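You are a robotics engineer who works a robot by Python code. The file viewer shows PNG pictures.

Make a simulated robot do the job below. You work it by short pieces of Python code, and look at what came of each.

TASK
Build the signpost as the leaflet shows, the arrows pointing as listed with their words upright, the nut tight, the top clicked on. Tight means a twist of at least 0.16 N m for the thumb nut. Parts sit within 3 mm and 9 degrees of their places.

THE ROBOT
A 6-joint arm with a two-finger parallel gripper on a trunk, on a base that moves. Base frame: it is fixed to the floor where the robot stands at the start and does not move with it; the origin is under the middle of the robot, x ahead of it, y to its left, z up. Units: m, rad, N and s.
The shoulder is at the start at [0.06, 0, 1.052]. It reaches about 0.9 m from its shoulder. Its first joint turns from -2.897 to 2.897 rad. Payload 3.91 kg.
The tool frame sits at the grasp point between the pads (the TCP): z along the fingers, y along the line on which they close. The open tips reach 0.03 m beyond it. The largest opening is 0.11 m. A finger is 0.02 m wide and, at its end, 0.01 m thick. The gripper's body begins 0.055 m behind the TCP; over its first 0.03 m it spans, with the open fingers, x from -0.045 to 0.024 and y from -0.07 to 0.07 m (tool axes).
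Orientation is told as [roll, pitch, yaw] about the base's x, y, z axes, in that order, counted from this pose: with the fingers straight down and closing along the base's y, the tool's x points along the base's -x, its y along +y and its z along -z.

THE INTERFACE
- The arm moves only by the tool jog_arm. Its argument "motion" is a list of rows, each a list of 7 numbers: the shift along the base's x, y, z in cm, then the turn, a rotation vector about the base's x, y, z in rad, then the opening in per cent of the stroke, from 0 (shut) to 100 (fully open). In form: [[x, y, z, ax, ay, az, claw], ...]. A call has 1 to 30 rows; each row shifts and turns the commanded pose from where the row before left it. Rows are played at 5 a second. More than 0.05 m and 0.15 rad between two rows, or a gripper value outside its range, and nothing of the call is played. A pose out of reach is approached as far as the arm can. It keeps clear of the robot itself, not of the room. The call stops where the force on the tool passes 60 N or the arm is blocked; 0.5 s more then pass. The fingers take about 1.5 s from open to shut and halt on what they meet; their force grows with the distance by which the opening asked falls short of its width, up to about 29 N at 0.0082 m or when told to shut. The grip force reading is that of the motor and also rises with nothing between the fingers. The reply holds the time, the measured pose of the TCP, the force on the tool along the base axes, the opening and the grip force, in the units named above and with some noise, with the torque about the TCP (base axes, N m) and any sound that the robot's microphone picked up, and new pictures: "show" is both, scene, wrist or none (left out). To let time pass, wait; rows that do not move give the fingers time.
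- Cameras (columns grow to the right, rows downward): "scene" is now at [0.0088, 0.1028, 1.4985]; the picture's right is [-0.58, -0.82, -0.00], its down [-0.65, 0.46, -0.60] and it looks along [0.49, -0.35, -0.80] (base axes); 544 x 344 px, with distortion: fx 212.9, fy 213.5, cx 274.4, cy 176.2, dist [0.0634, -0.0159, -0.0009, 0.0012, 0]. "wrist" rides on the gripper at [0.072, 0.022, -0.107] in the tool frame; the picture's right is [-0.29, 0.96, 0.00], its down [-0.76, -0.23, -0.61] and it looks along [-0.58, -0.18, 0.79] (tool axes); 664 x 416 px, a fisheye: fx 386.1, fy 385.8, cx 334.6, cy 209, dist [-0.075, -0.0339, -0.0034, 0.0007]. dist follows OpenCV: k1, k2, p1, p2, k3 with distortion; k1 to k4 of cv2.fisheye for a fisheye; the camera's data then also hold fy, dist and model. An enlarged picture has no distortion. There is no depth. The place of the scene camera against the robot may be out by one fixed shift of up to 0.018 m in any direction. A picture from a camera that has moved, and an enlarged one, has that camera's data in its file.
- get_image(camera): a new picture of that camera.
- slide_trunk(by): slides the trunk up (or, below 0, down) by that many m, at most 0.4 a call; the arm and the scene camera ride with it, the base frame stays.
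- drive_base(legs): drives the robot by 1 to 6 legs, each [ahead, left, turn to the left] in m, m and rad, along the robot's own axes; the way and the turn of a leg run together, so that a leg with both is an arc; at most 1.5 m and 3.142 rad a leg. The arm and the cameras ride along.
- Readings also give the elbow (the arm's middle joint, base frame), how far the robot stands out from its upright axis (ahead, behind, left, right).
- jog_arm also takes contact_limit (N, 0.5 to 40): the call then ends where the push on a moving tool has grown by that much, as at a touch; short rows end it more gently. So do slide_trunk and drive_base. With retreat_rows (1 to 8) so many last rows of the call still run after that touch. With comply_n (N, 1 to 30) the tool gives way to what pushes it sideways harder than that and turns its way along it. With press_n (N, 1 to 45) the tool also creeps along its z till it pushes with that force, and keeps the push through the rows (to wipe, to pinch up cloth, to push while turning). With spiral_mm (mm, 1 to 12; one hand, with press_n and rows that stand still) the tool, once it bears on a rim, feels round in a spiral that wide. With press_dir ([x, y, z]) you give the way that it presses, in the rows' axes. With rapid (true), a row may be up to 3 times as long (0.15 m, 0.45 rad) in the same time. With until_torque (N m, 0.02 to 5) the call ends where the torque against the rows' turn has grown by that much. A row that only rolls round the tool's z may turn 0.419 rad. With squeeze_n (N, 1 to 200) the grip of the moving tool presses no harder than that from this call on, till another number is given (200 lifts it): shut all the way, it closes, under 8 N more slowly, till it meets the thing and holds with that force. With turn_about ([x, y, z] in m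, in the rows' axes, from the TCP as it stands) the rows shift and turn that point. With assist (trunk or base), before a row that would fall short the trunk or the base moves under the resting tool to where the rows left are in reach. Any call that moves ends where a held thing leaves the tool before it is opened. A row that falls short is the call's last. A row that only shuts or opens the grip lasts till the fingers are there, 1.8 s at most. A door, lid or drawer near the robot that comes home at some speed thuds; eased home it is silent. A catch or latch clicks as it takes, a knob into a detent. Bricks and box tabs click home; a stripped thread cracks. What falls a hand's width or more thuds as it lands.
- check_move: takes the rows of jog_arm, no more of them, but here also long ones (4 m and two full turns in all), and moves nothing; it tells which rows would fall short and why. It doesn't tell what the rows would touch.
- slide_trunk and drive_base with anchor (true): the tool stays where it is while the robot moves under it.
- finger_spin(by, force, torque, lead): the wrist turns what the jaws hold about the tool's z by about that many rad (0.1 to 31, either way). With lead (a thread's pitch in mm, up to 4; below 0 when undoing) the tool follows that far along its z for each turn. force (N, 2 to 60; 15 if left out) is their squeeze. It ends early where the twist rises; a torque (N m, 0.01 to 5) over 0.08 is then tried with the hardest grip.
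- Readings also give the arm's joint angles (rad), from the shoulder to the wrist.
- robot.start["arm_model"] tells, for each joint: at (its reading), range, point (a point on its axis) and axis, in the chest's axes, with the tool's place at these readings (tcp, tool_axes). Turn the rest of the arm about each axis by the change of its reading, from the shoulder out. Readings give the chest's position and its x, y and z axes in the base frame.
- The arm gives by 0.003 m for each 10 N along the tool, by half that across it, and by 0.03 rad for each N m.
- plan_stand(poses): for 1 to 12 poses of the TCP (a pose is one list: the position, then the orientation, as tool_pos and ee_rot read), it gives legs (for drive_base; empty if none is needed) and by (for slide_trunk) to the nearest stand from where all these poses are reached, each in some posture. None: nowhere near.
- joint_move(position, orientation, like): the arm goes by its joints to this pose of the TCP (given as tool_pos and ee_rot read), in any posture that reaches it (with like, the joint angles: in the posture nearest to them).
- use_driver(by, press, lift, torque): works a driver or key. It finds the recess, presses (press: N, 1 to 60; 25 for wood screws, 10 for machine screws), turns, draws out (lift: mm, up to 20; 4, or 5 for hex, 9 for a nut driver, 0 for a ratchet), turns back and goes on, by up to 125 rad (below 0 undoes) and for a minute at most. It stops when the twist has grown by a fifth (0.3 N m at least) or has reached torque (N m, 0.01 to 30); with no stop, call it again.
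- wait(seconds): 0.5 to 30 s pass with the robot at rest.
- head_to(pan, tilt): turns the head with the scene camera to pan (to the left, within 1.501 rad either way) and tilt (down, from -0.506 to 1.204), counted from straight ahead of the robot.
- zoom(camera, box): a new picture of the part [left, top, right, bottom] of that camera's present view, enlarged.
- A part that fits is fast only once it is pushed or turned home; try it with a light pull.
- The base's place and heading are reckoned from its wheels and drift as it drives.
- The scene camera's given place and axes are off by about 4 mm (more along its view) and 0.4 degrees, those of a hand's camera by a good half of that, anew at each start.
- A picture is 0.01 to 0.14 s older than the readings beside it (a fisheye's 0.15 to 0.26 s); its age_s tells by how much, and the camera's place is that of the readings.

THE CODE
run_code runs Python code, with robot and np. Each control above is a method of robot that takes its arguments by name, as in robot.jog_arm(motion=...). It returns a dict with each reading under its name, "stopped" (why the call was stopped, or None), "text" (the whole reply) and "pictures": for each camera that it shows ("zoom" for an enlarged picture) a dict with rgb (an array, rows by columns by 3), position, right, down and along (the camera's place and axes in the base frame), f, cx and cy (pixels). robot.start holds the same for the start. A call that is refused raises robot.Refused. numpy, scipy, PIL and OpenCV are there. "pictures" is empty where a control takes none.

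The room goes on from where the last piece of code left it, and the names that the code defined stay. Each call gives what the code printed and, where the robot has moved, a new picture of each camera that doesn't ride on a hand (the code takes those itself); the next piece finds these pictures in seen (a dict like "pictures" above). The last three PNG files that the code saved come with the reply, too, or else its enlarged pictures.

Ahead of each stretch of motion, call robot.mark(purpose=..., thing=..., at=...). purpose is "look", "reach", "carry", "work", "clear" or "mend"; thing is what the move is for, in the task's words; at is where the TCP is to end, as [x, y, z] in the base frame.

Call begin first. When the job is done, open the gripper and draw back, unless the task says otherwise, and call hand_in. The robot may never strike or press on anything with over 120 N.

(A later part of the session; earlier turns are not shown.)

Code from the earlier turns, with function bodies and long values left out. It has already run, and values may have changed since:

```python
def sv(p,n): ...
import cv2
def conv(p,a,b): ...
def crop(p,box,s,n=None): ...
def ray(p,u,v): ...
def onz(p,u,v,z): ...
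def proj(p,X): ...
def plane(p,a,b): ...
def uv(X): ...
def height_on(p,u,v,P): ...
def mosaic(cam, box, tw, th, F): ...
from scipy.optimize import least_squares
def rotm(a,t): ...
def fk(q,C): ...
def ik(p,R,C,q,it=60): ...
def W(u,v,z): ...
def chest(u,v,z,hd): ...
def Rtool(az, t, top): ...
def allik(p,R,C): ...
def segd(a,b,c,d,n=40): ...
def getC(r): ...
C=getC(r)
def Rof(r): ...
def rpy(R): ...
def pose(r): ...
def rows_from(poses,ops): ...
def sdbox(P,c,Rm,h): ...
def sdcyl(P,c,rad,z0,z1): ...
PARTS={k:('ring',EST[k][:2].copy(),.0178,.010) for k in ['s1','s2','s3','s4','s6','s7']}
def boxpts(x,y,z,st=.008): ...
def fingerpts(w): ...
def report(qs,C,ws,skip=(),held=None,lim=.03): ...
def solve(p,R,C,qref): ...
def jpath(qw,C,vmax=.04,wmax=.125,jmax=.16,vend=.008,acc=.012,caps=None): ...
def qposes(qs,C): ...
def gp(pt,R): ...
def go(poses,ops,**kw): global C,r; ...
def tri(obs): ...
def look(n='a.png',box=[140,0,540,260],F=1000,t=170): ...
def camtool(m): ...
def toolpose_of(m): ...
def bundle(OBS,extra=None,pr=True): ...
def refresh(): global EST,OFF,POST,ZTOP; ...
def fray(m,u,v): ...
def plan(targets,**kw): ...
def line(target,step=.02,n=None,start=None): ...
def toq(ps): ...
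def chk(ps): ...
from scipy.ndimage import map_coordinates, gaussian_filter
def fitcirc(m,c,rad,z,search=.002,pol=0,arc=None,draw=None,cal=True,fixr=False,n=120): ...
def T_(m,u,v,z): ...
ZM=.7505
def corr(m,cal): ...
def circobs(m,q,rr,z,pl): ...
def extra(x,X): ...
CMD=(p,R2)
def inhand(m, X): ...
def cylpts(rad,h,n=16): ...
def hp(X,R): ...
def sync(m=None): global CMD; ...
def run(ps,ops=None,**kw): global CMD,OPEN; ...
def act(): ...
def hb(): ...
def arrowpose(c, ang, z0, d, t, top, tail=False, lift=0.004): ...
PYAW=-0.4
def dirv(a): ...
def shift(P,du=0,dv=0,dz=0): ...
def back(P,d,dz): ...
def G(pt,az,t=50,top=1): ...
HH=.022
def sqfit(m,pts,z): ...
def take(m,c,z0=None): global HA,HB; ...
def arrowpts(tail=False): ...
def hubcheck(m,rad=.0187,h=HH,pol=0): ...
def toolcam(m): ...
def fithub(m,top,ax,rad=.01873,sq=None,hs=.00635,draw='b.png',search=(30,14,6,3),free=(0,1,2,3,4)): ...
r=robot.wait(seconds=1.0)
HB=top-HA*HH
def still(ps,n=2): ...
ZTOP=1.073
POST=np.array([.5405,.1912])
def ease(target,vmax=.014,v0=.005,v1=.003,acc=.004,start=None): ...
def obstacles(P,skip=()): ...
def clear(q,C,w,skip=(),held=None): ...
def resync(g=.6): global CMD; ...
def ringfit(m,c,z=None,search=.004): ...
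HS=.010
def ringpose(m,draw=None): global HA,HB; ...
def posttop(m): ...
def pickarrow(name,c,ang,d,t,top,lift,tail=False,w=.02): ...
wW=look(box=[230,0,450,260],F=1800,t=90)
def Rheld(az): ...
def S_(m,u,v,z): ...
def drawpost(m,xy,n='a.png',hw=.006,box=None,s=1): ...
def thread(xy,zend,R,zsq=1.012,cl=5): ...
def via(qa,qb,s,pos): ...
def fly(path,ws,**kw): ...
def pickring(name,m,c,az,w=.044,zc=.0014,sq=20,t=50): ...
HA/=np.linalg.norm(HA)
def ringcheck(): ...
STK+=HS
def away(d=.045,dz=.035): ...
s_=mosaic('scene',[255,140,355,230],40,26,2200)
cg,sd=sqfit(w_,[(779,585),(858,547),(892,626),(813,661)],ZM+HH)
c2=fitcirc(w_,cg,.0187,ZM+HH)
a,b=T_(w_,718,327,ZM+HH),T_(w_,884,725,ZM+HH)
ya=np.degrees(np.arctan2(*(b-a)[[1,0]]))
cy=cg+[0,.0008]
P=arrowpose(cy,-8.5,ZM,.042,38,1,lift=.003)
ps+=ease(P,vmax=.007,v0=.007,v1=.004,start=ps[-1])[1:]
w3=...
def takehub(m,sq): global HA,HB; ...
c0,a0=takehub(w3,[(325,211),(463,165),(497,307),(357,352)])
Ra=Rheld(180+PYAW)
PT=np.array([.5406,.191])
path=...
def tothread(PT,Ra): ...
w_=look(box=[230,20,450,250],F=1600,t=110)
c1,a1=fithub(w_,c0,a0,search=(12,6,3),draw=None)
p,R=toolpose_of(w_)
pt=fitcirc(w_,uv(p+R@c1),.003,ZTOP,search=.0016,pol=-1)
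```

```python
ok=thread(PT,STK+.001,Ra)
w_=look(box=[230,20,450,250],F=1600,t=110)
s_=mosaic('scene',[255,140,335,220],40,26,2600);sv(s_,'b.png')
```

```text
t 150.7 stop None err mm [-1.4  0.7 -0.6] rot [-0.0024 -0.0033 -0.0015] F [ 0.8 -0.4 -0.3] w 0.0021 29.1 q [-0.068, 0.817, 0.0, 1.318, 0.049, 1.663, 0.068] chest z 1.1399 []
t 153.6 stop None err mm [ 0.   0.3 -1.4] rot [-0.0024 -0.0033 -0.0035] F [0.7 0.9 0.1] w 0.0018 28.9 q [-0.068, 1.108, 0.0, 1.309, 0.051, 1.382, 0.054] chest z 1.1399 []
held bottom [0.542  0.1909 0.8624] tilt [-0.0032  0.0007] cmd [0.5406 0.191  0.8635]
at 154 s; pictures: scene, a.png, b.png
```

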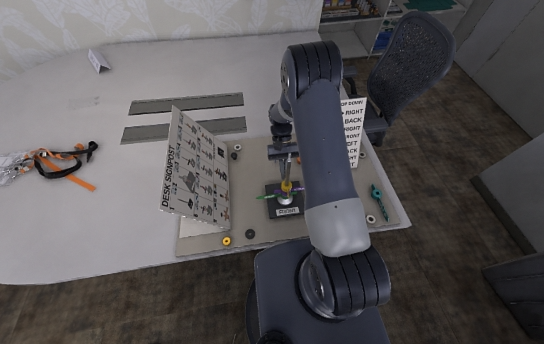

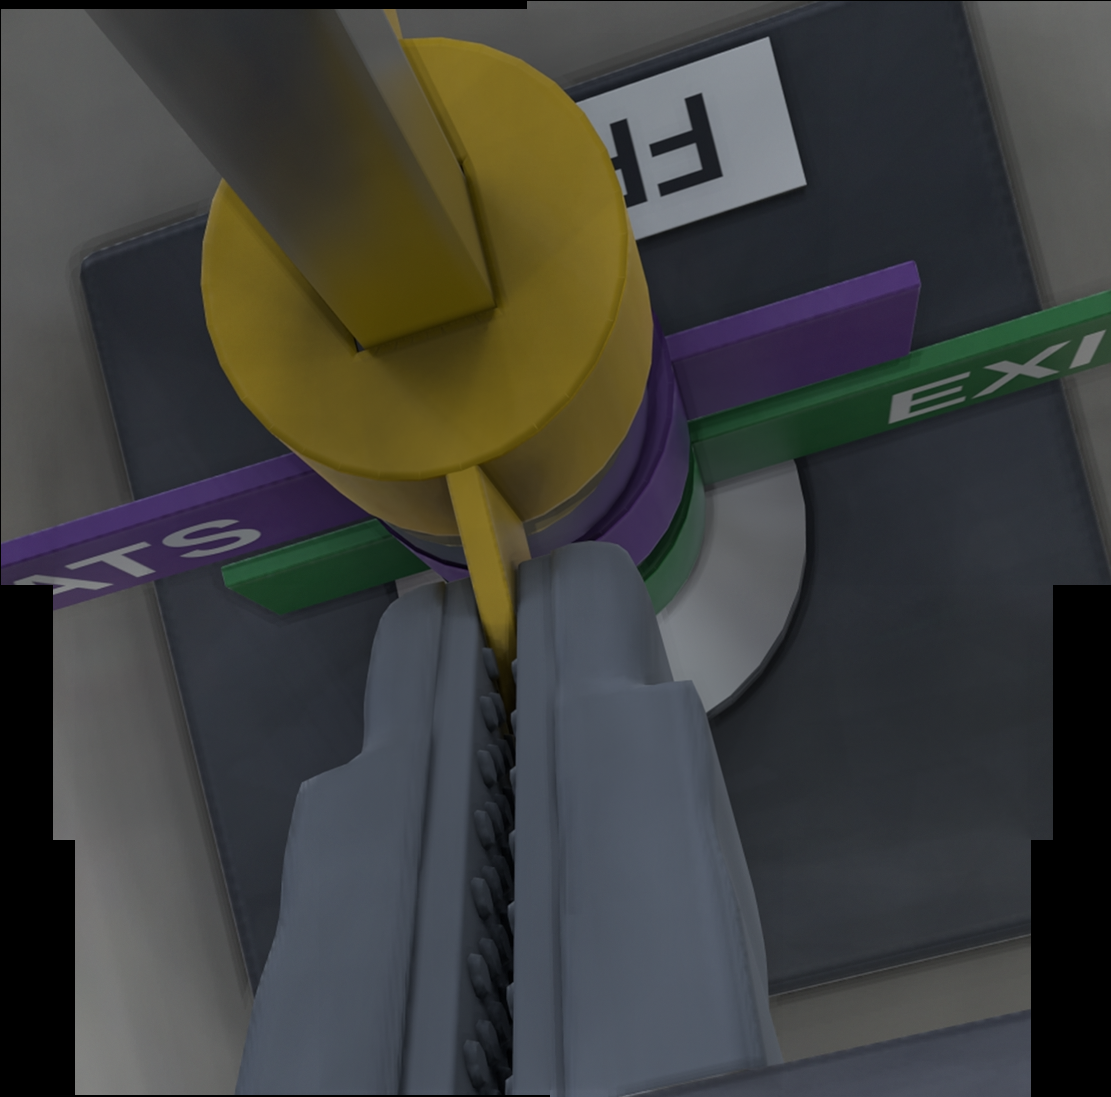

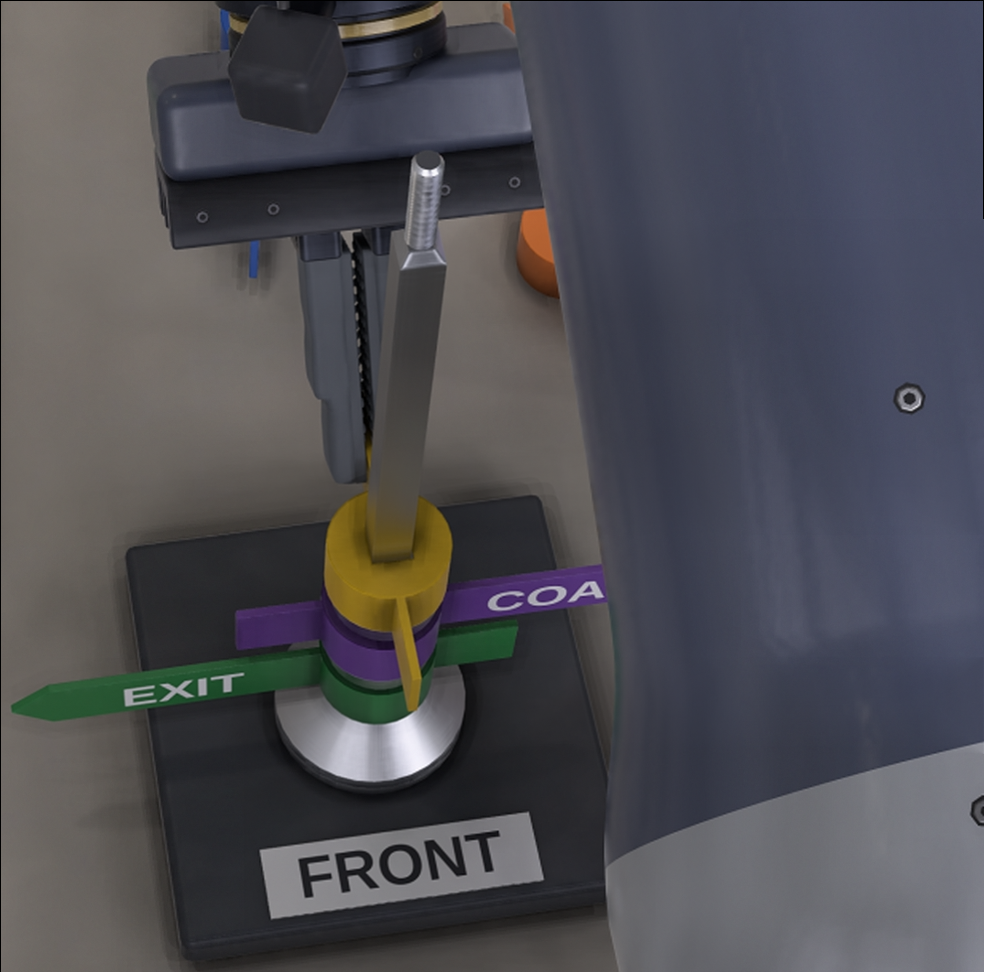

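```python
resync(.6);t=shift(CMD,0,0,-.0012)
robot.mark(purpose='clear',thing='yellow LIFTS arrow',at=back(CMD,.015,.045)[0].tolist())
run([CMD,t,t],[0,.022])
PARTS['yellow']=('arrow',POST.copy(),0.,STK);STK+=HH;PARTS['stack']=('stack',POST,.019,STK);print(STK)
s4=PARTS['s4'][1]
for az in (60,72,85):
    Ps=G((*s4,ZM+.0014),az,47);q=solve(*Ps,C,[.5,1.4,0,1.6,1.5,.8,0]);print(az,q.round(2));report([solve(*shift(Ps,0,0,z),C,q) for z in (0,.03,.06,.09)],C,.044,skip=('s4','mat'),lim=.035)
    q=solve(*G((*POST,STK),az,47),C,q);print('  place',q.round(2));report([q],C,.044,skip=('stack','yellow'),lim=.04)
Ps=G((*s4,ZM+.0014),72,47);qe=solve(*shift(Ps,0,-.005,.05),C,[.5,1.4,0,1.6,1.5,.8,0])
aw=away(.015,.045);qb=aw[-1]
path=plan(aw+[via(qb,qe,.35,(.62,.10,.95)),via(qb,qe,.7,(.605,.03,.90)),qe],vmax=.036,acc=.008,vend=.006)
ws=np.interp(np.linspace(0,1,len(path)),[0,.3,.6,1],[.022,.022,.046,.046])
report(path,C,ws,lim=.04);chk(path)
```

```text
t 154.3 stop None err mm [-1.9  0.6  0.7] rot [-0.0019 -0.0013 -0.0013] F [ 0.6  0.7 -0.1] w 0.0219 0.0 q [-0.068, 1.112, 0.0, 1.307, 0.051, 1.381, 0.056] chest z 1.1399 []
0.8845000000000001
60 [0.71 1.34 0.   1.55 1.18 0.9  0.32]
rows 3 q6 min 0.90 q5 1.09..1.18 q7 0.32..0.45 | body-pink 20@0, finger-list 22@0, finger-purple 30@2
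  place [0.41 0.9  0.   2.13 1.59 0.81 0.15]
rows 0 q6 min 0.81 q5 1.59..1.59 q7 0.15..0.15 | finger-post 13@0, cam-post 21@0, body-post 31@0, finger-purple 32@0
72 [0.69 1.36 0.   1.43 0.96 0.99 0.39]
rows 3 q6 min 0.99 q5 0.90..0.96 q7 0.39..0.49 | finger-list 21@0, body-pink 22@0, finger-purple 29@2
  place [0.41 0.91 0.   2.03 1.3  0.86 0.27]
rows 0 q6 min 0.86 q5 1.30..1.30 q7 0.27..0.27 | finger-post 13@0, cam-post 21@0, body-post 31@0, finger-purple 32@0
85 [0.65 1.39 0.   1.31 0.77 1.11 0.42]
rows 3 q6 min 1.11 q5 0.74..0.77 q7 0.42..0.49 | finger-list 20@0, body-pink 20@0, body-list 24@0, finger-purple 29@2
  place [0.39 0.93 0.   1.91 1.05 0.94 0.36]
rows 0 q6 min 0.94 q5 1.05..1.05 q7 0.36..0.36 | finger-post 13@0, cam-post 21@0, body-post 31@0, finger-purple 32@0
rows 20 q6 min 1.03 q5 0.05..0.92 q7 0.05..0.44 | finger-yellow 8@0, finger-stack 10@0, finger-post 21@0, finger-purple 24@0, body-yellow 28@0, cam-post 35@0
every row is in reach
at 154 s; pictures: scene
```

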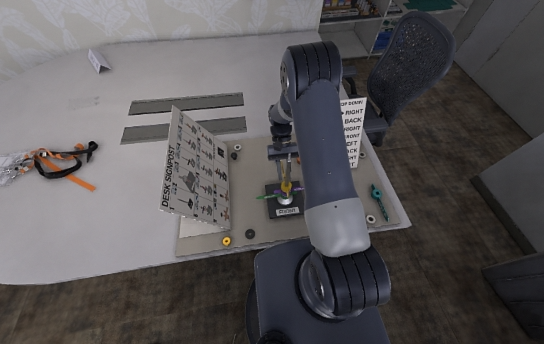

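```python
Ps=G((*s4,ZM+.0014),72,50);qe=solve(*shift(Ps,0,-.005,.05),C,qe)
path=plan(aw+[via(qb,qe,.35,(.62,.10,.95)),via(qb,qe,.7,(.605,.03,.90)),qe],vmax=.036,acc=.008,vend=.006)
ws=np.interp(np.linspace(0,1,len(path)),[0,.3,.6,1],[.022,.022,.046,.046])
report(path,C,ws,lim=.04)
robot.mark(purpose='reach',thing='third spacer',at=Ps[0].tolist())
fly(path,ws)
w_=look('b.png',box=[200,60,480,260],F=1400,t=130);c=ringfit(w_,s4,search=.005)
```

```text
rows 20 q6 min 1.08 q5 0.05..0.93 q7 0.05..0.43 | finger-yellow 8@0, finger-stack 10@0, finger-post 21@0, finger-purple 24@0, body-yellow 28@0, cam-post 35@0
t 158.8 stop None err mm [-3.   0.2 -0.2] rot [0.003  0.0017 0.0017] F [-0.5 -0.4 -0.1] w 0.0465 0.1 q [0.714, 1.255, 0.0, 1.487, 0.932, 1.075, 0.421] chest z 1.1401 []
   >> ['mean force: [0.42, -0.09, -0.45]']
ring [0.5983 0.0365] 0.00907 1.0 | [0.5983 0.0365] 0.01686 1.0
at 159 s; pictures: scene, b.png
```

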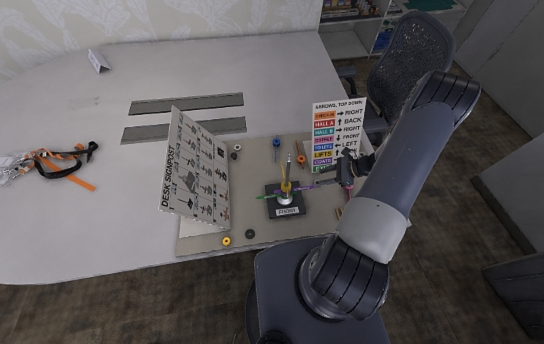

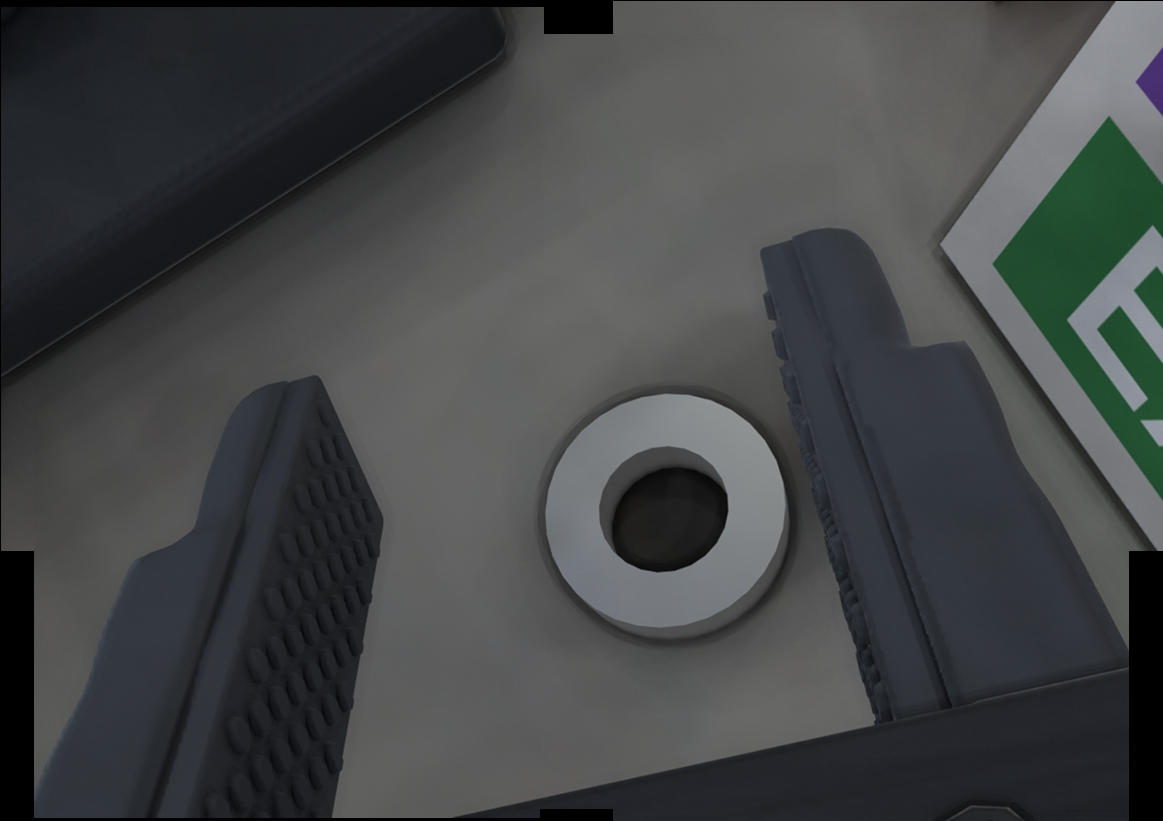

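```python
w2=pickring('s4',w_,c,72)
if w2 is not None and .031<r['grip_width']<.034:
    HA=np.array([HA[0],0,HA[2]]);HA/=np.linalg.norm(HA)
    Ra=Rheld(72);PT=np.array([.5412,.1908])
    path=plan([shift(CMD,0,-.001,.05),hp((.595,.04,.92),Ra),hp((.57,.11,1.075),Ra),hp((*(PT+[.005,-.016]),ZTOP+.02),Ra),hp((*PT,ZTOP+.008),Ra)],vmax=.036,acc=.008,vend=.005)
    report(path,C,.033,held=cylpts(.0167,.01))
    robot.mark(purpose='carry',thing='third spacer onto the post',at=hp((*PT,STK),Ra)[0].tolist())
    fly(path,0.0);hb();print(ringcheck())
```

```text
height offset mm 2.1
rows 9 q6 min 1.04 q5 0.93..0.97 q7 0.38..0.42 | finger-list 18@9, body-pink 19@9
t 161.6 stop None err mm [-1.7 -1.4  0. ] rot [0.0052 0.0051 0.0023] F [-0.4 -0.3  0.1] w 0.0441 0.0 q [0.7, 1.382, 0.0, 1.403, 0.962, 1.047, 0.387] chest z 1.14 []
t 162.6 stop None err mm [-1.9 -1.2  0.9] rot [-0.0052  0.0024  0.0034] F [-0.4 -0.   0.2] w 0.0328 17.5 q [0.698, 1.377, 0.0, 1.41, 0.963, 1.038, 0.382] chest z 1.14 []
   >> ['mean force: [0.13, -0.22, -0.07]']
ring [0.5969 0.0362] 0.00903 1.0 | [0.5969 0.0362] 0.01676 0.86
dz 0.7
in hand [-0.0111  0.0004  0.0312] [ 7.629e-01 -3.000e-04 -6.465e-01]
rows 16 q6 min 1.04 q5 0.86..0.97 q7 0.38..0.92 | held-mat 1@0, finger-mat 3@0, held-post 11@16, finger-post 12@16, body-pink 19@0, finger-list 23@0
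t 166.3 stop None err mm [-1.4  0.3 -0.2] rot [-0.0004  0.0015  0.0042] F [ 0.7 -0.1  0.2] w 0.0328 17.4 q [0.426, 0.319, 0.0, 2.012, 0.96, 1.18, 0.894] chest z 1.1396 []
   >> ['mean force: [0.0, 0.48, -0.48]']
held bottom [0.5404 0.1903 1.0794] tilt [-0.0001 -0.0013] cmd [0.5412 0.1908 1.081 ]
shift mm [ 0.2  0.  -0.3] pitch deg -0.5 roll -0.1 inl 0.99
off [-0.0008 -0.0005]
True
at 166 s; pictures: scene, a.png, b.png
```

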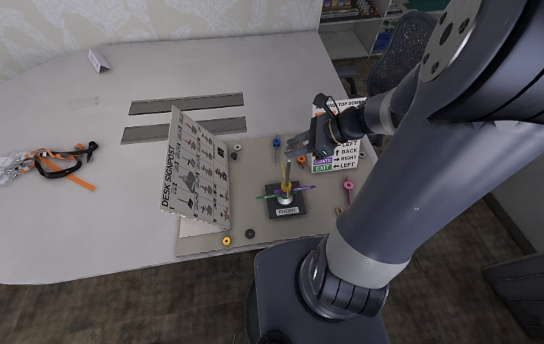

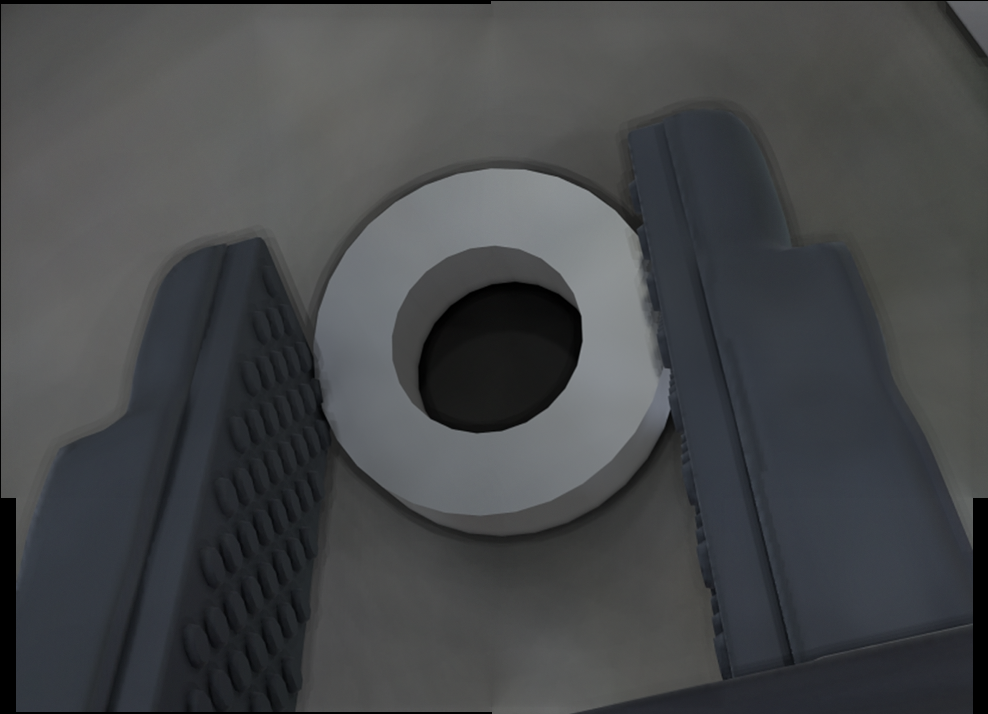

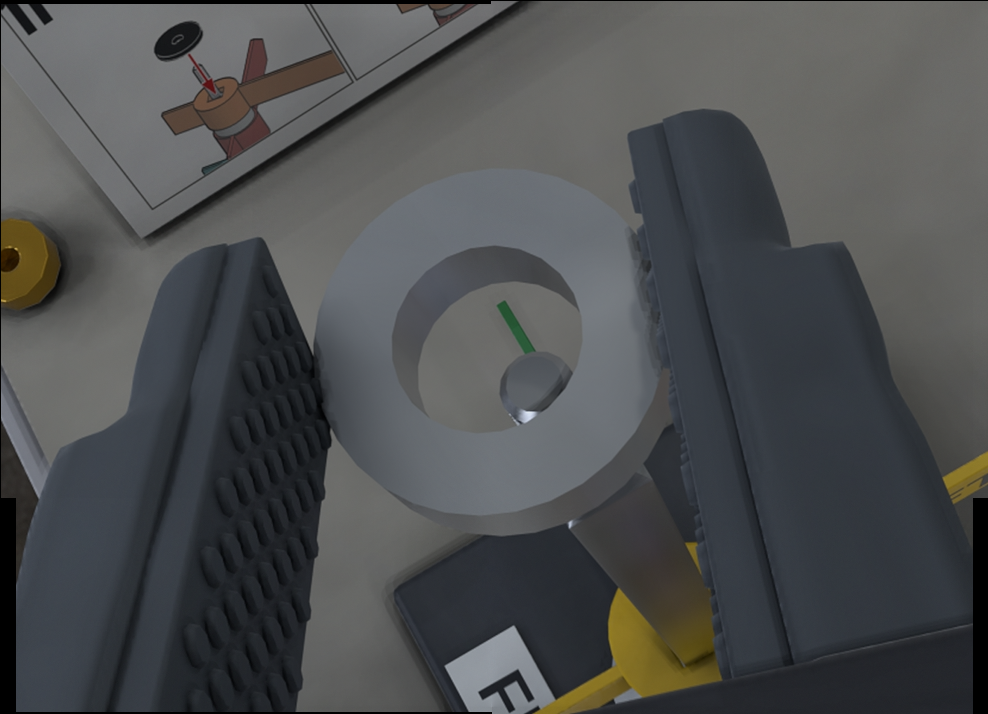

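```python
m=mosaic('wrist',[230,90,450,250],110,110,1600);pt=T_(m,533,383,ZTOP);print(pt)
PT=(pt[:2]+PT)/2 if np.linalg.norm(pt[:2]-PT)>.003 else pt[:2]*.75+PT*.25
resync(.7);ok=thread(PT,STK,Ra,zsq=1.022);w_=look(box=[230,90,450,250],F=1600,t=110)
s_=mosaic('scene',[255,140,335,220],40,26,2600);sv(s_,'b.png')
```

```text
[0.54179414 0.18980222 1.073     ]
t 169.5 stop None err mm [-2.2 -1.1  1.4] rot [ 0.0019  0.0021 -0.0023] F [-0.3  2.2  1.3] w 0.0328 17.3 q [0.431, 0.478, 0.0, 2.051, 1.042, 1.073, 0.71] chest z 1.1396 []
t 172.3 stop None err mm [ 0.3 -1.3  0.4] rot [ 0.0019  0.0021 -0.0023] F [-1.3  4.5  0.8] w 0.033 17.1 q [0.429, 0.929, 0.0, 2.018, 1.299, 0.908, 0.253] chest z 1.1396 []
held bottom [0.5415 0.189  0.8856] tilt [ 0.0024 -0.0015] cmd [0.5416 0.1901 0.8845]
at 172 s; pictures: scene, a.png, b.png
```

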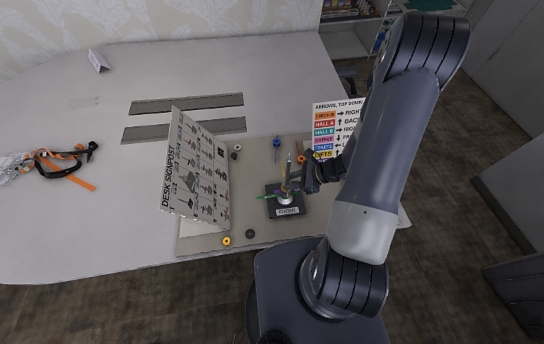

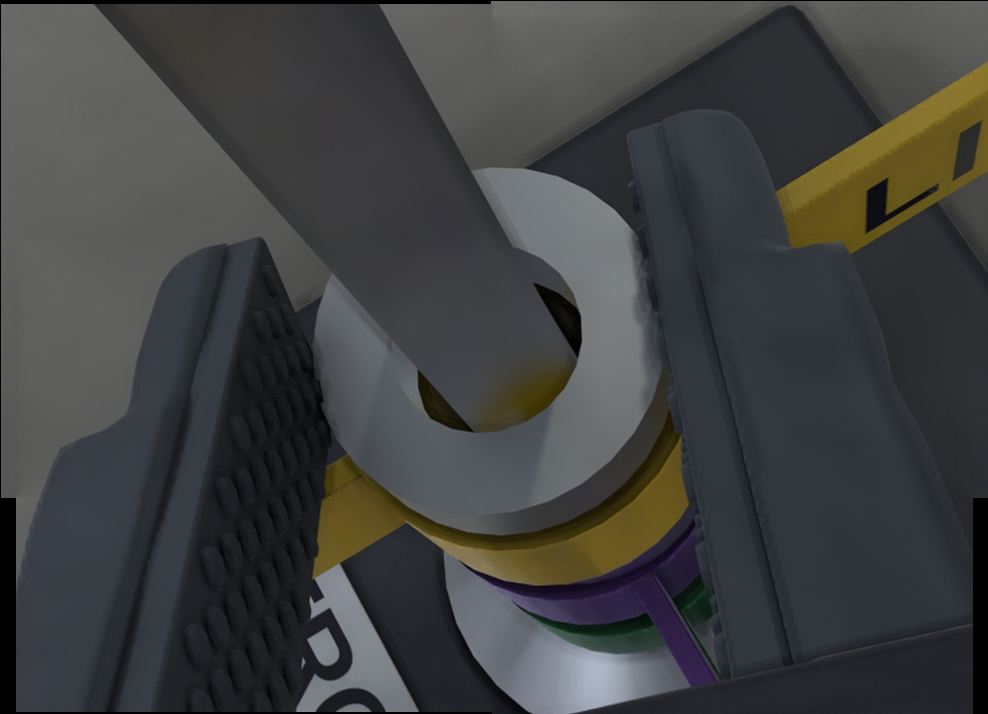

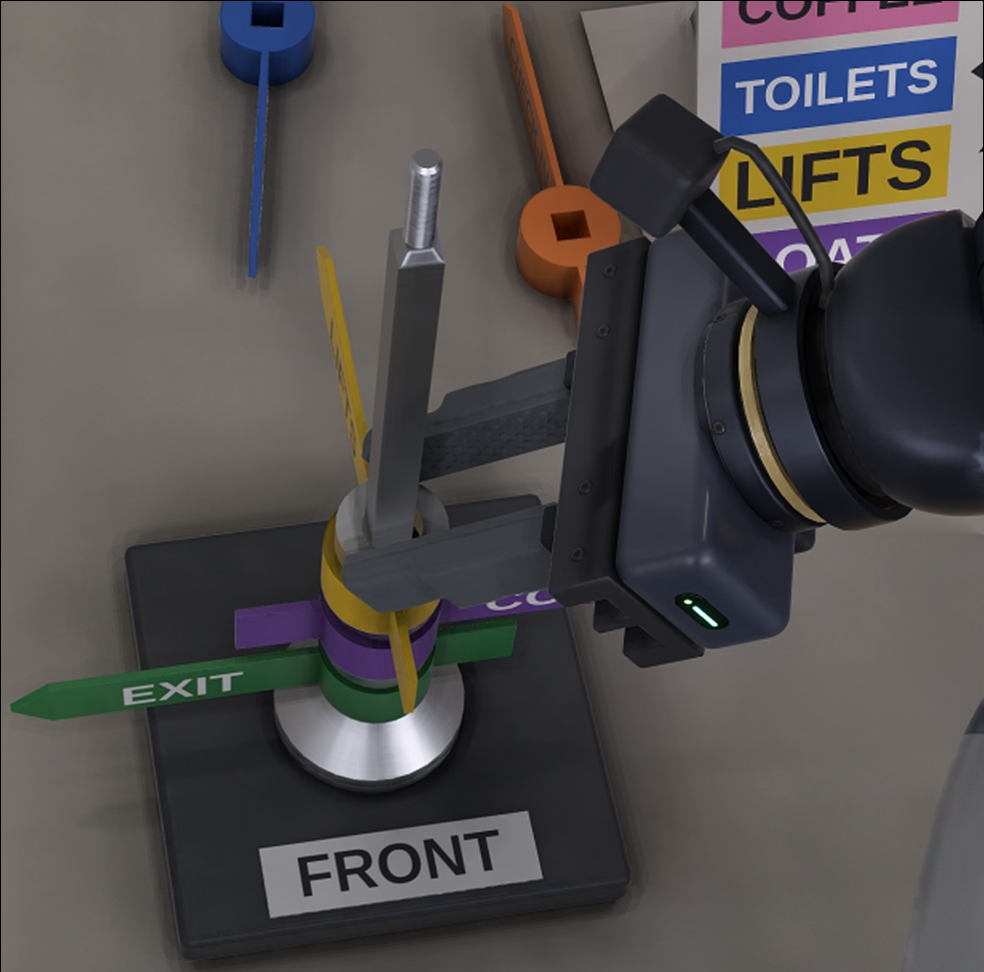

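```python
resync(.5);t=shift(CMD,0,.0007,-.002)
robot.mark(purpose='clear',thing='third spacer',at=back(CMD,.045,.035)[0].tolist())
run([CMD,t,t],[0,.046])
STK+=HS;PARTS['stack']=('stack',POST,.019,STK);print(STK)
ba=np.degrees(PARTS['blue'][2]);print(ba)
Pb=arrowpose(PARTS['blue'][1],ba,ZM,.056,14,0,lift=.003);qp=solve(*Pb,C,[-.1,1.3,0,1.1,0,.5,.3]);print(qp.round(2));report([qp],C,.02,skip=('blue','mat'),lim=.06)
for z in (STK,1.0,1.09):
    P=arrowpose(POST,90,z,.056,14,0,lift=.002);q=solve(*P,C,[-.3,.8,0,1.9,-.5,.5,2]);print('   ',q.round(2));report([q],C,.02,skip=('blue',),lim=.04)
qe=solve(*shift(Pb,0,0,.055),C,qp);aw=away();qb=aw[-1]
path=plan(aw+[via(qb,qe,.4,(.645,.11,.965)),via(qb,qe,.75,(.745,.165,.91)),qe],vmax=.036,acc=.008,vend=.006)
ws=np.interp(np.linspace(0,1,len(path)),[0,.3,.6,1],[.046,.046,.04,.04])
report(path,C,ws,lim=.045);chk(path)
```

```text
t 173.0 stop None err mm [-1.6  0.1  1.7] rot [-0.0017  0.0018 -0.002 ] F [ 0.2  0.4 -0.5] w 0.0463 0.0 q [0.429, 0.93, 0.0, 2.019, 1.304, 0.902, 0.246] chest z 1.1396 []
0.8945000000000001
168.51996260175446
[-0.08  1.31  0.    1.13 -0.15  0.47  0.41]
rows 0 q6 min 0.47 q5 -0.15..-0.15 q7 0.41..0.41 | cam-yellow 29@0, fore-post 34@0, wrist-yellow 54@0
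    [-0.4   0.72  0.    1.89 -0.37  0.66  2.28]
rows 0 q6 min 0.66 q5 -0.37..-0.37 q7 2.28..2.28 | body-post 15@0, finger-stack 20@0, finger-yellow 25@0, wrist-post 29@0, finger-post 29@0
    [-0.4   0.45  0.    1.85 -0.28  0.95  2.14]
rows 0 q6 min 0.95 q5 -0.28..-0.28 q7 2.14..2.14 | finger-post 29@0, body-post 32@0
    [-0.4   0.28  0.    1.74 -0.24  1.22  2.06]
rows 0 q6 min 1.22 q5 -0.24..-0.24 q7 2.06..2.06 | finger-post 38@0
rows 21 q6 min 0.53 q5 -0.13..1.31 q7 0.24..0.58 | finger-yellow 2@0, finger-stack 3@0, finger-post 14@0, cam-post 29@0, finger-purple 32@0, body-post 35@0, finger-blue 40@21
every row is in reach
at 173 s; pictures: scene
```

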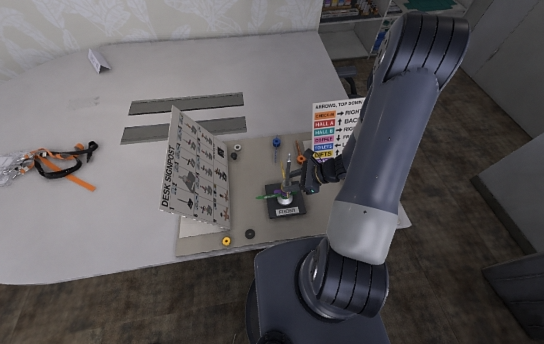

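```python
robot.mark(purpose='reach',thing='blue TOILETS arrow',at=Pb[0].tolist())
fly(path,ws)
w_=look(box=[180,0,520,260],F=1400,t=130)
```

```text
t 178.3 stop None err mm [-1.7 -1.2  0.2] rot [-0.0018  0.0007  0.0026] F [-0.8  0.2 -0.1] w 0.0402 0.0 q [-0.082, 1.189, 0.0, 1.19, -0.134, 0.531, 0.389] chest z 1.14 []
   >> ['mean force: [-0.24, -0.09, 0.24]']
at 178 s; pictures: scene, a.png
```

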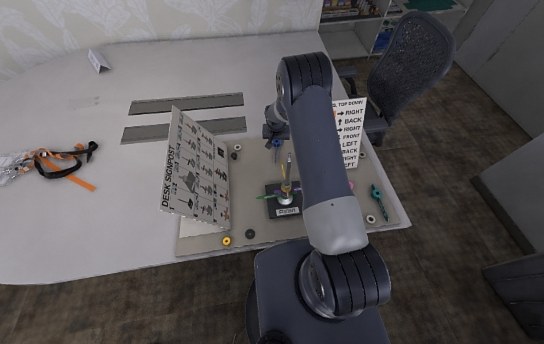

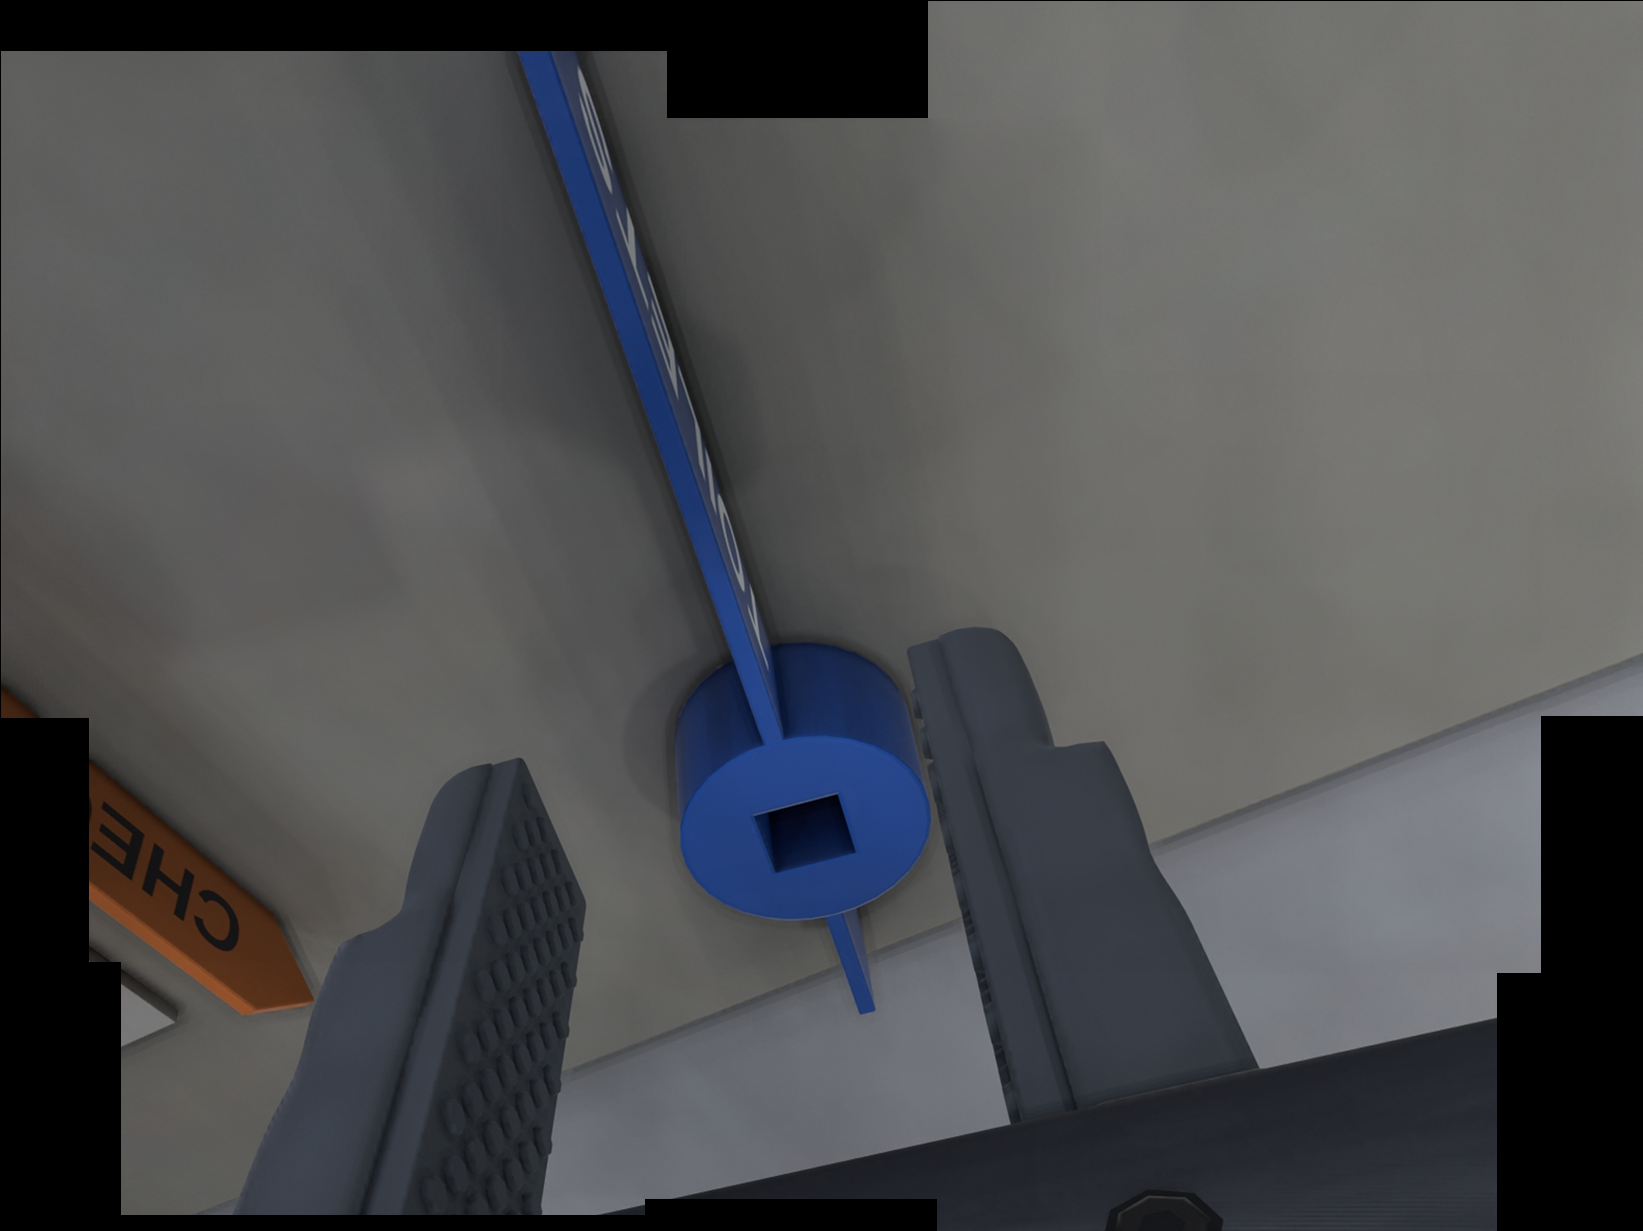

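```python
HBp,HAp=np.array([-0.0437,0.0002,0.0451]),np.array([-0.2392,0,-0.971])
cg,sd=sqfit(w_,[(753,815),(838,794),(855,852),(775,872)],ZM+HH);c2=fitcirc(w_,cg,.0187,ZM+HH);print(cg,sd,c2)
a,b=T_(w_,867,1012,ZM+HH),T_(w_,533,52,ZM+HH);ba=np.degrees(np.arctan2(*(b-a)[[1,0]]));print(a,b,ba)
cbl=c2[0]
if pickarrow('blue',cbl,ba,.056,14,0,.003):
    wb=look(box=[230,0,450,260],F=1800,t=90);take(wb,cbl)
```

```text
[0.84761486 0.1783238 ] [0.0128 0.0129 0.0126 0.0127] (array([0.84758723, 0.17836438]), np.float64(0.018979220252326536), np.float64(0.9166666666666666))
[0.89263021 0.16906927 0.7725    ] [0.74308612 0.19970384 0.7725    ] 168.42295344376197
rows 9 q6 min 0.48 q5 -0.15..-0.13 q7 0.39..0.41 | 
t 181.1 stop None err mm [-3.  -0.6 -0.3] rot [ 0.0002 -0.0038 -0.002 ] F [0.9 0.6 1.3] w 0.0205 0.0 q [-0.08, 1.314, 0.0, 1.126, -0.15, 0.466, 0.412] chest z 1.14 []
t 182.1 stop None err mm [-2.6 -0.5 -0.1] rot [-0.0013 -0.0014 -0.0015] F [ 1.3 -0.1  0.1] w 0.0019 28.8 q [-0.08, 1.314, 0.0, 1.124, -0.15, 0.469, 0.412] chest z 1.14 []
   >> ['mean force: [0.06, 0.05, 0.09]']
in hand [-0.0445  0.0009  0.0463] [-2.414e-01  5.000e-04 -9.704e-01]
at 182 s; pictures: scene, a.png
```

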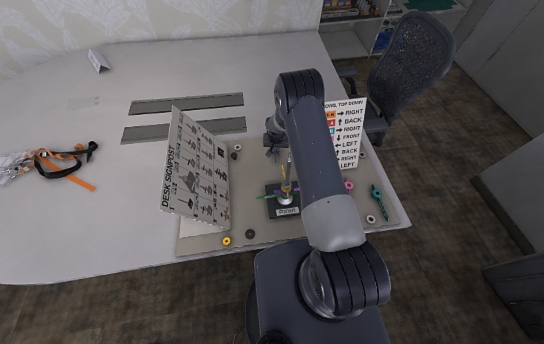

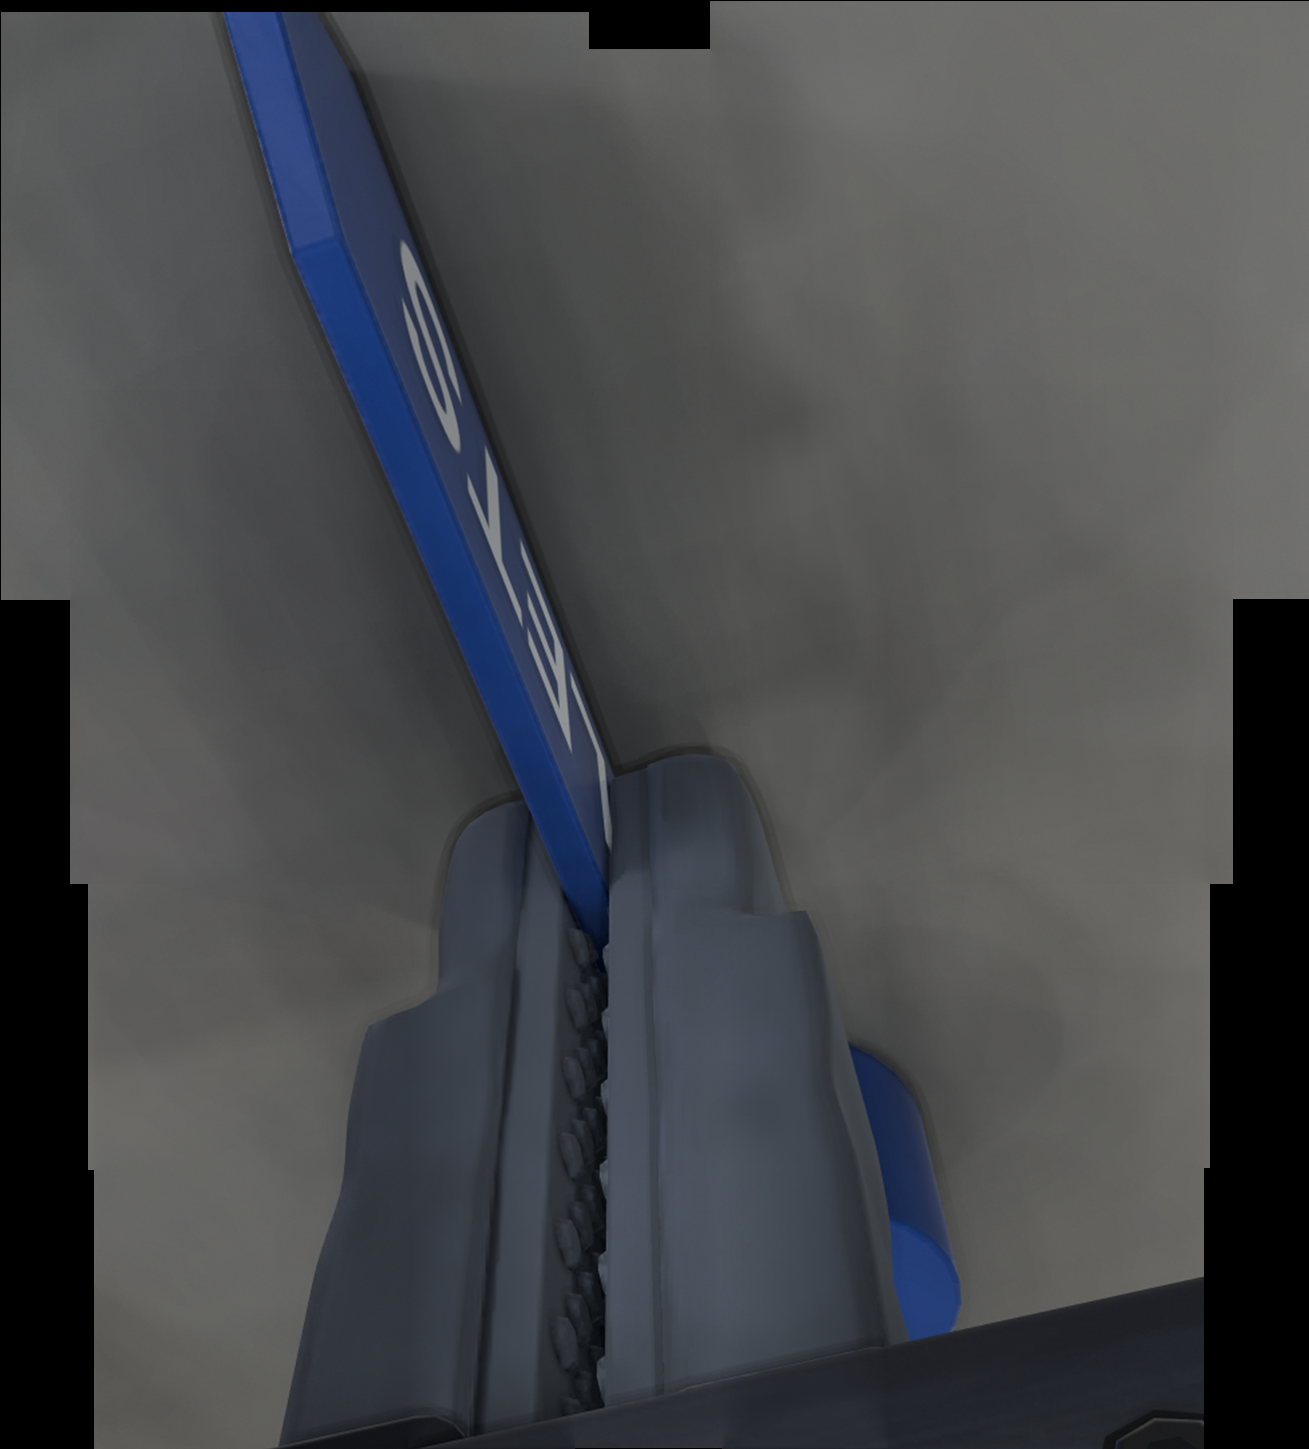

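```python
def awayfit(m,corner,hbg,ha,Lb=None,show=None):
    tc=toolcam(m);e1=np.cross([0,1,0],ha);e1*=np.sign(e1[0]);e2=np.array([0,1.,0])
    img=gaussian_filter(m['rgb'].astype(np.float32),(1,1,0))
    def arcs(hb_):
        out=[]
        for z,(a0,a1) in ((HH,(45,85)),(0,(35,62))):
            an=np.radians(np.linspace(a0,a1,25));out.append(proj(tc,hb_+ha*z+.01873*(np.outer(np.cos(an),e1)+np.outer(np.sin(an),e2))))
        return out
    f0=lambda x:hbg+e1*x[0]+ha*x[1]
    x=np.array([0,0,Lb or .098])
    def cres(x): return proj(tc,f0(x)+ha*HH+e1*x[2])-corner
    x=least_squares(lambda x:np.r_[cres(x),x[1]/.001,(x[0]/1e-4 if Lb is None else (x[2]-Lb)/1e-5)],x,x_scale=.001).x
    for s in (25,10,4):
        Es=[];Ns=[];oks=[]
        for P in arcs(f0(x)):
            tn=np.gradient(P,axis=0);N=np.c_[tn[:,1],-tn[:,0]];N/=np.linalg.norm(N,axis=1)[:,None];t=np.linspace(-s,s,41)
            Q=P[:,None]+N[:,None]*t[None,:,None];I=np.stack([map_coordinates(img[...,k],[Q[...,1],Q[...,0]],order=1) for k in range(3)],-1)
            Gd=np.linalg.norm(np.gradient(I,axis=1),axis=2);j=Gd.argmax(1);Es.append(Q[np.arange(25),j]);Ns.append(N)
        E=np.concatenate(Es);N=np.concatenate(Ns)
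        so=least_squares(lambda x:np.r_[((np.concatenate(arcs(f0(x)))-E)*N).sum(1)*.5,cres(x)*1.5,x[1]/.002,0 if Lb is None else (x[2]-Lb)/1e-5],x,loss='cauchy',x_scale=.001);x=so.x
    if show:
        im=m['rgb'].copy()
        for q in np.r_[np.concatenate(arcs(f0(x))),[cres(x)+corner]]: cv2.circle(im,(int(round(q[0])),int(round(q[1]))),1,(255,255,0),-1)
        crop(im,(780,950,1050,1400),2,show)
    print('along,up,Lb',x.round(4),'corner res',cres(x).round(1),'HB',f0(x).round(4));return f0(x),x[2]
HBp2,Lb=awayfit(wW,(335,300),HBp,HAp,show='a.png')
HB[1]=.0002;HA=np.array([HA[0],0,HA[2]]);HA/=np.linalg.norm(HA)
HBb,_=awayfit(wb,(315,245),HB,HA,Lb=Lb,show='b.png')
```

```text
along,up,Lb [-0.0025 -0.0017  0.1079] corner res [ 0.1 -0. ] HB [-0.0457  0.0002  0.0473]
along,up,Lb [ 0.001  -0.0025  0.1079] corner res [4. 0.] HB [-0.043   0.0002  0.0484]
at 182 s; pictures: a.png, b.png
```

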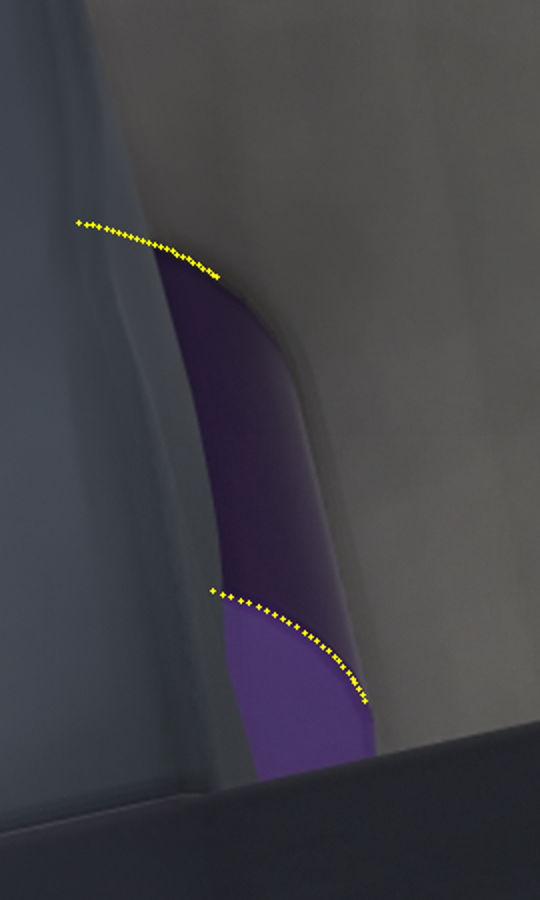

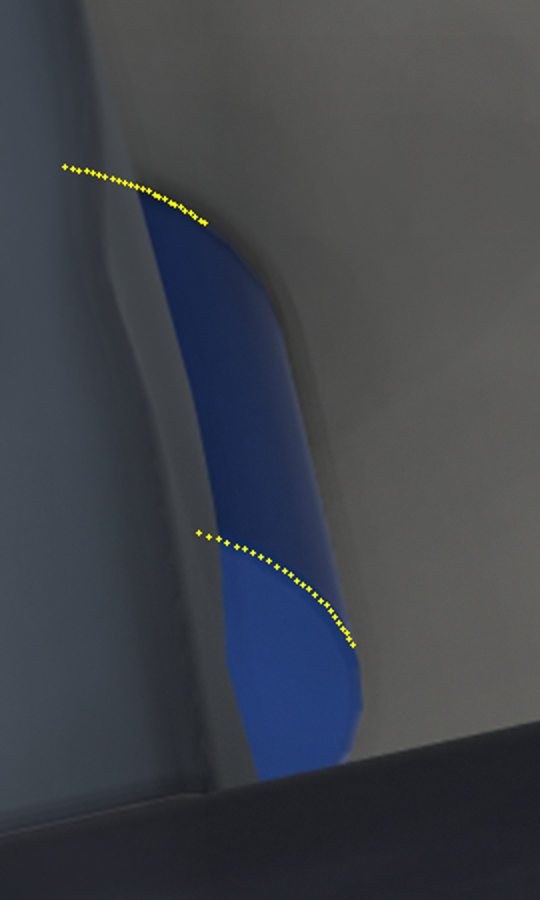

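```python
HB=np.array([-.0427,.0002,.0466])
Ra=Rheld(-90+PYAW);PT=np.array([.5411,.1909])
path=plan([shift(CMD,0,0,.05),hp((.81,.185,.93),Rheld(-22)),hp((.69,.19,1.09),Rheld(-55)),hp((*(PT+[.03,0]),ZTOP+.03),Rheld(-84)),hp((*PT,ZTOP+.01),Ra)],vmax=.036,acc=.008,vend=.005)
report(path,C,.002,held=arrowpts());chk(path)
robot.mark(purpose='carry',thing='blue TOILETS arrow onto the post, pointing left',at=hp((*PT,STK),Ra)[0].tolist())
fly(path,0.0);hb()
w_=look(box=[230,0,450,260],F=1800,t=90);drawpost(w_,PT,'a.png')
```

```text
rows 20 q6 min 0.48 q5 -0.26..-0.13 q7 0.39..2.07 | held-mat -0@0, finger-mat 3@0, held-post 10@20
every row is in reach
t 187.4 stop None err mm [-0.5 -1.  -0.3] rot [-0.0042 -0.0038 -0.0035] F [ 0.  -0.3  0. ] w 0.0019 29.2 q [-0.394, 0.291, 0.0, 1.752, -0.246, 1.204, 2.077] chest z 1.1392 []
   >> ['mean force: [0.0, 0.0, -0.44]']
held bottom [0.5407 0.1896 1.083 ] tilt [-0.0027  0.0049] cmd [0.5411 0.1909 1.083 ]
at 187 s; pictures: scene, a.png
```

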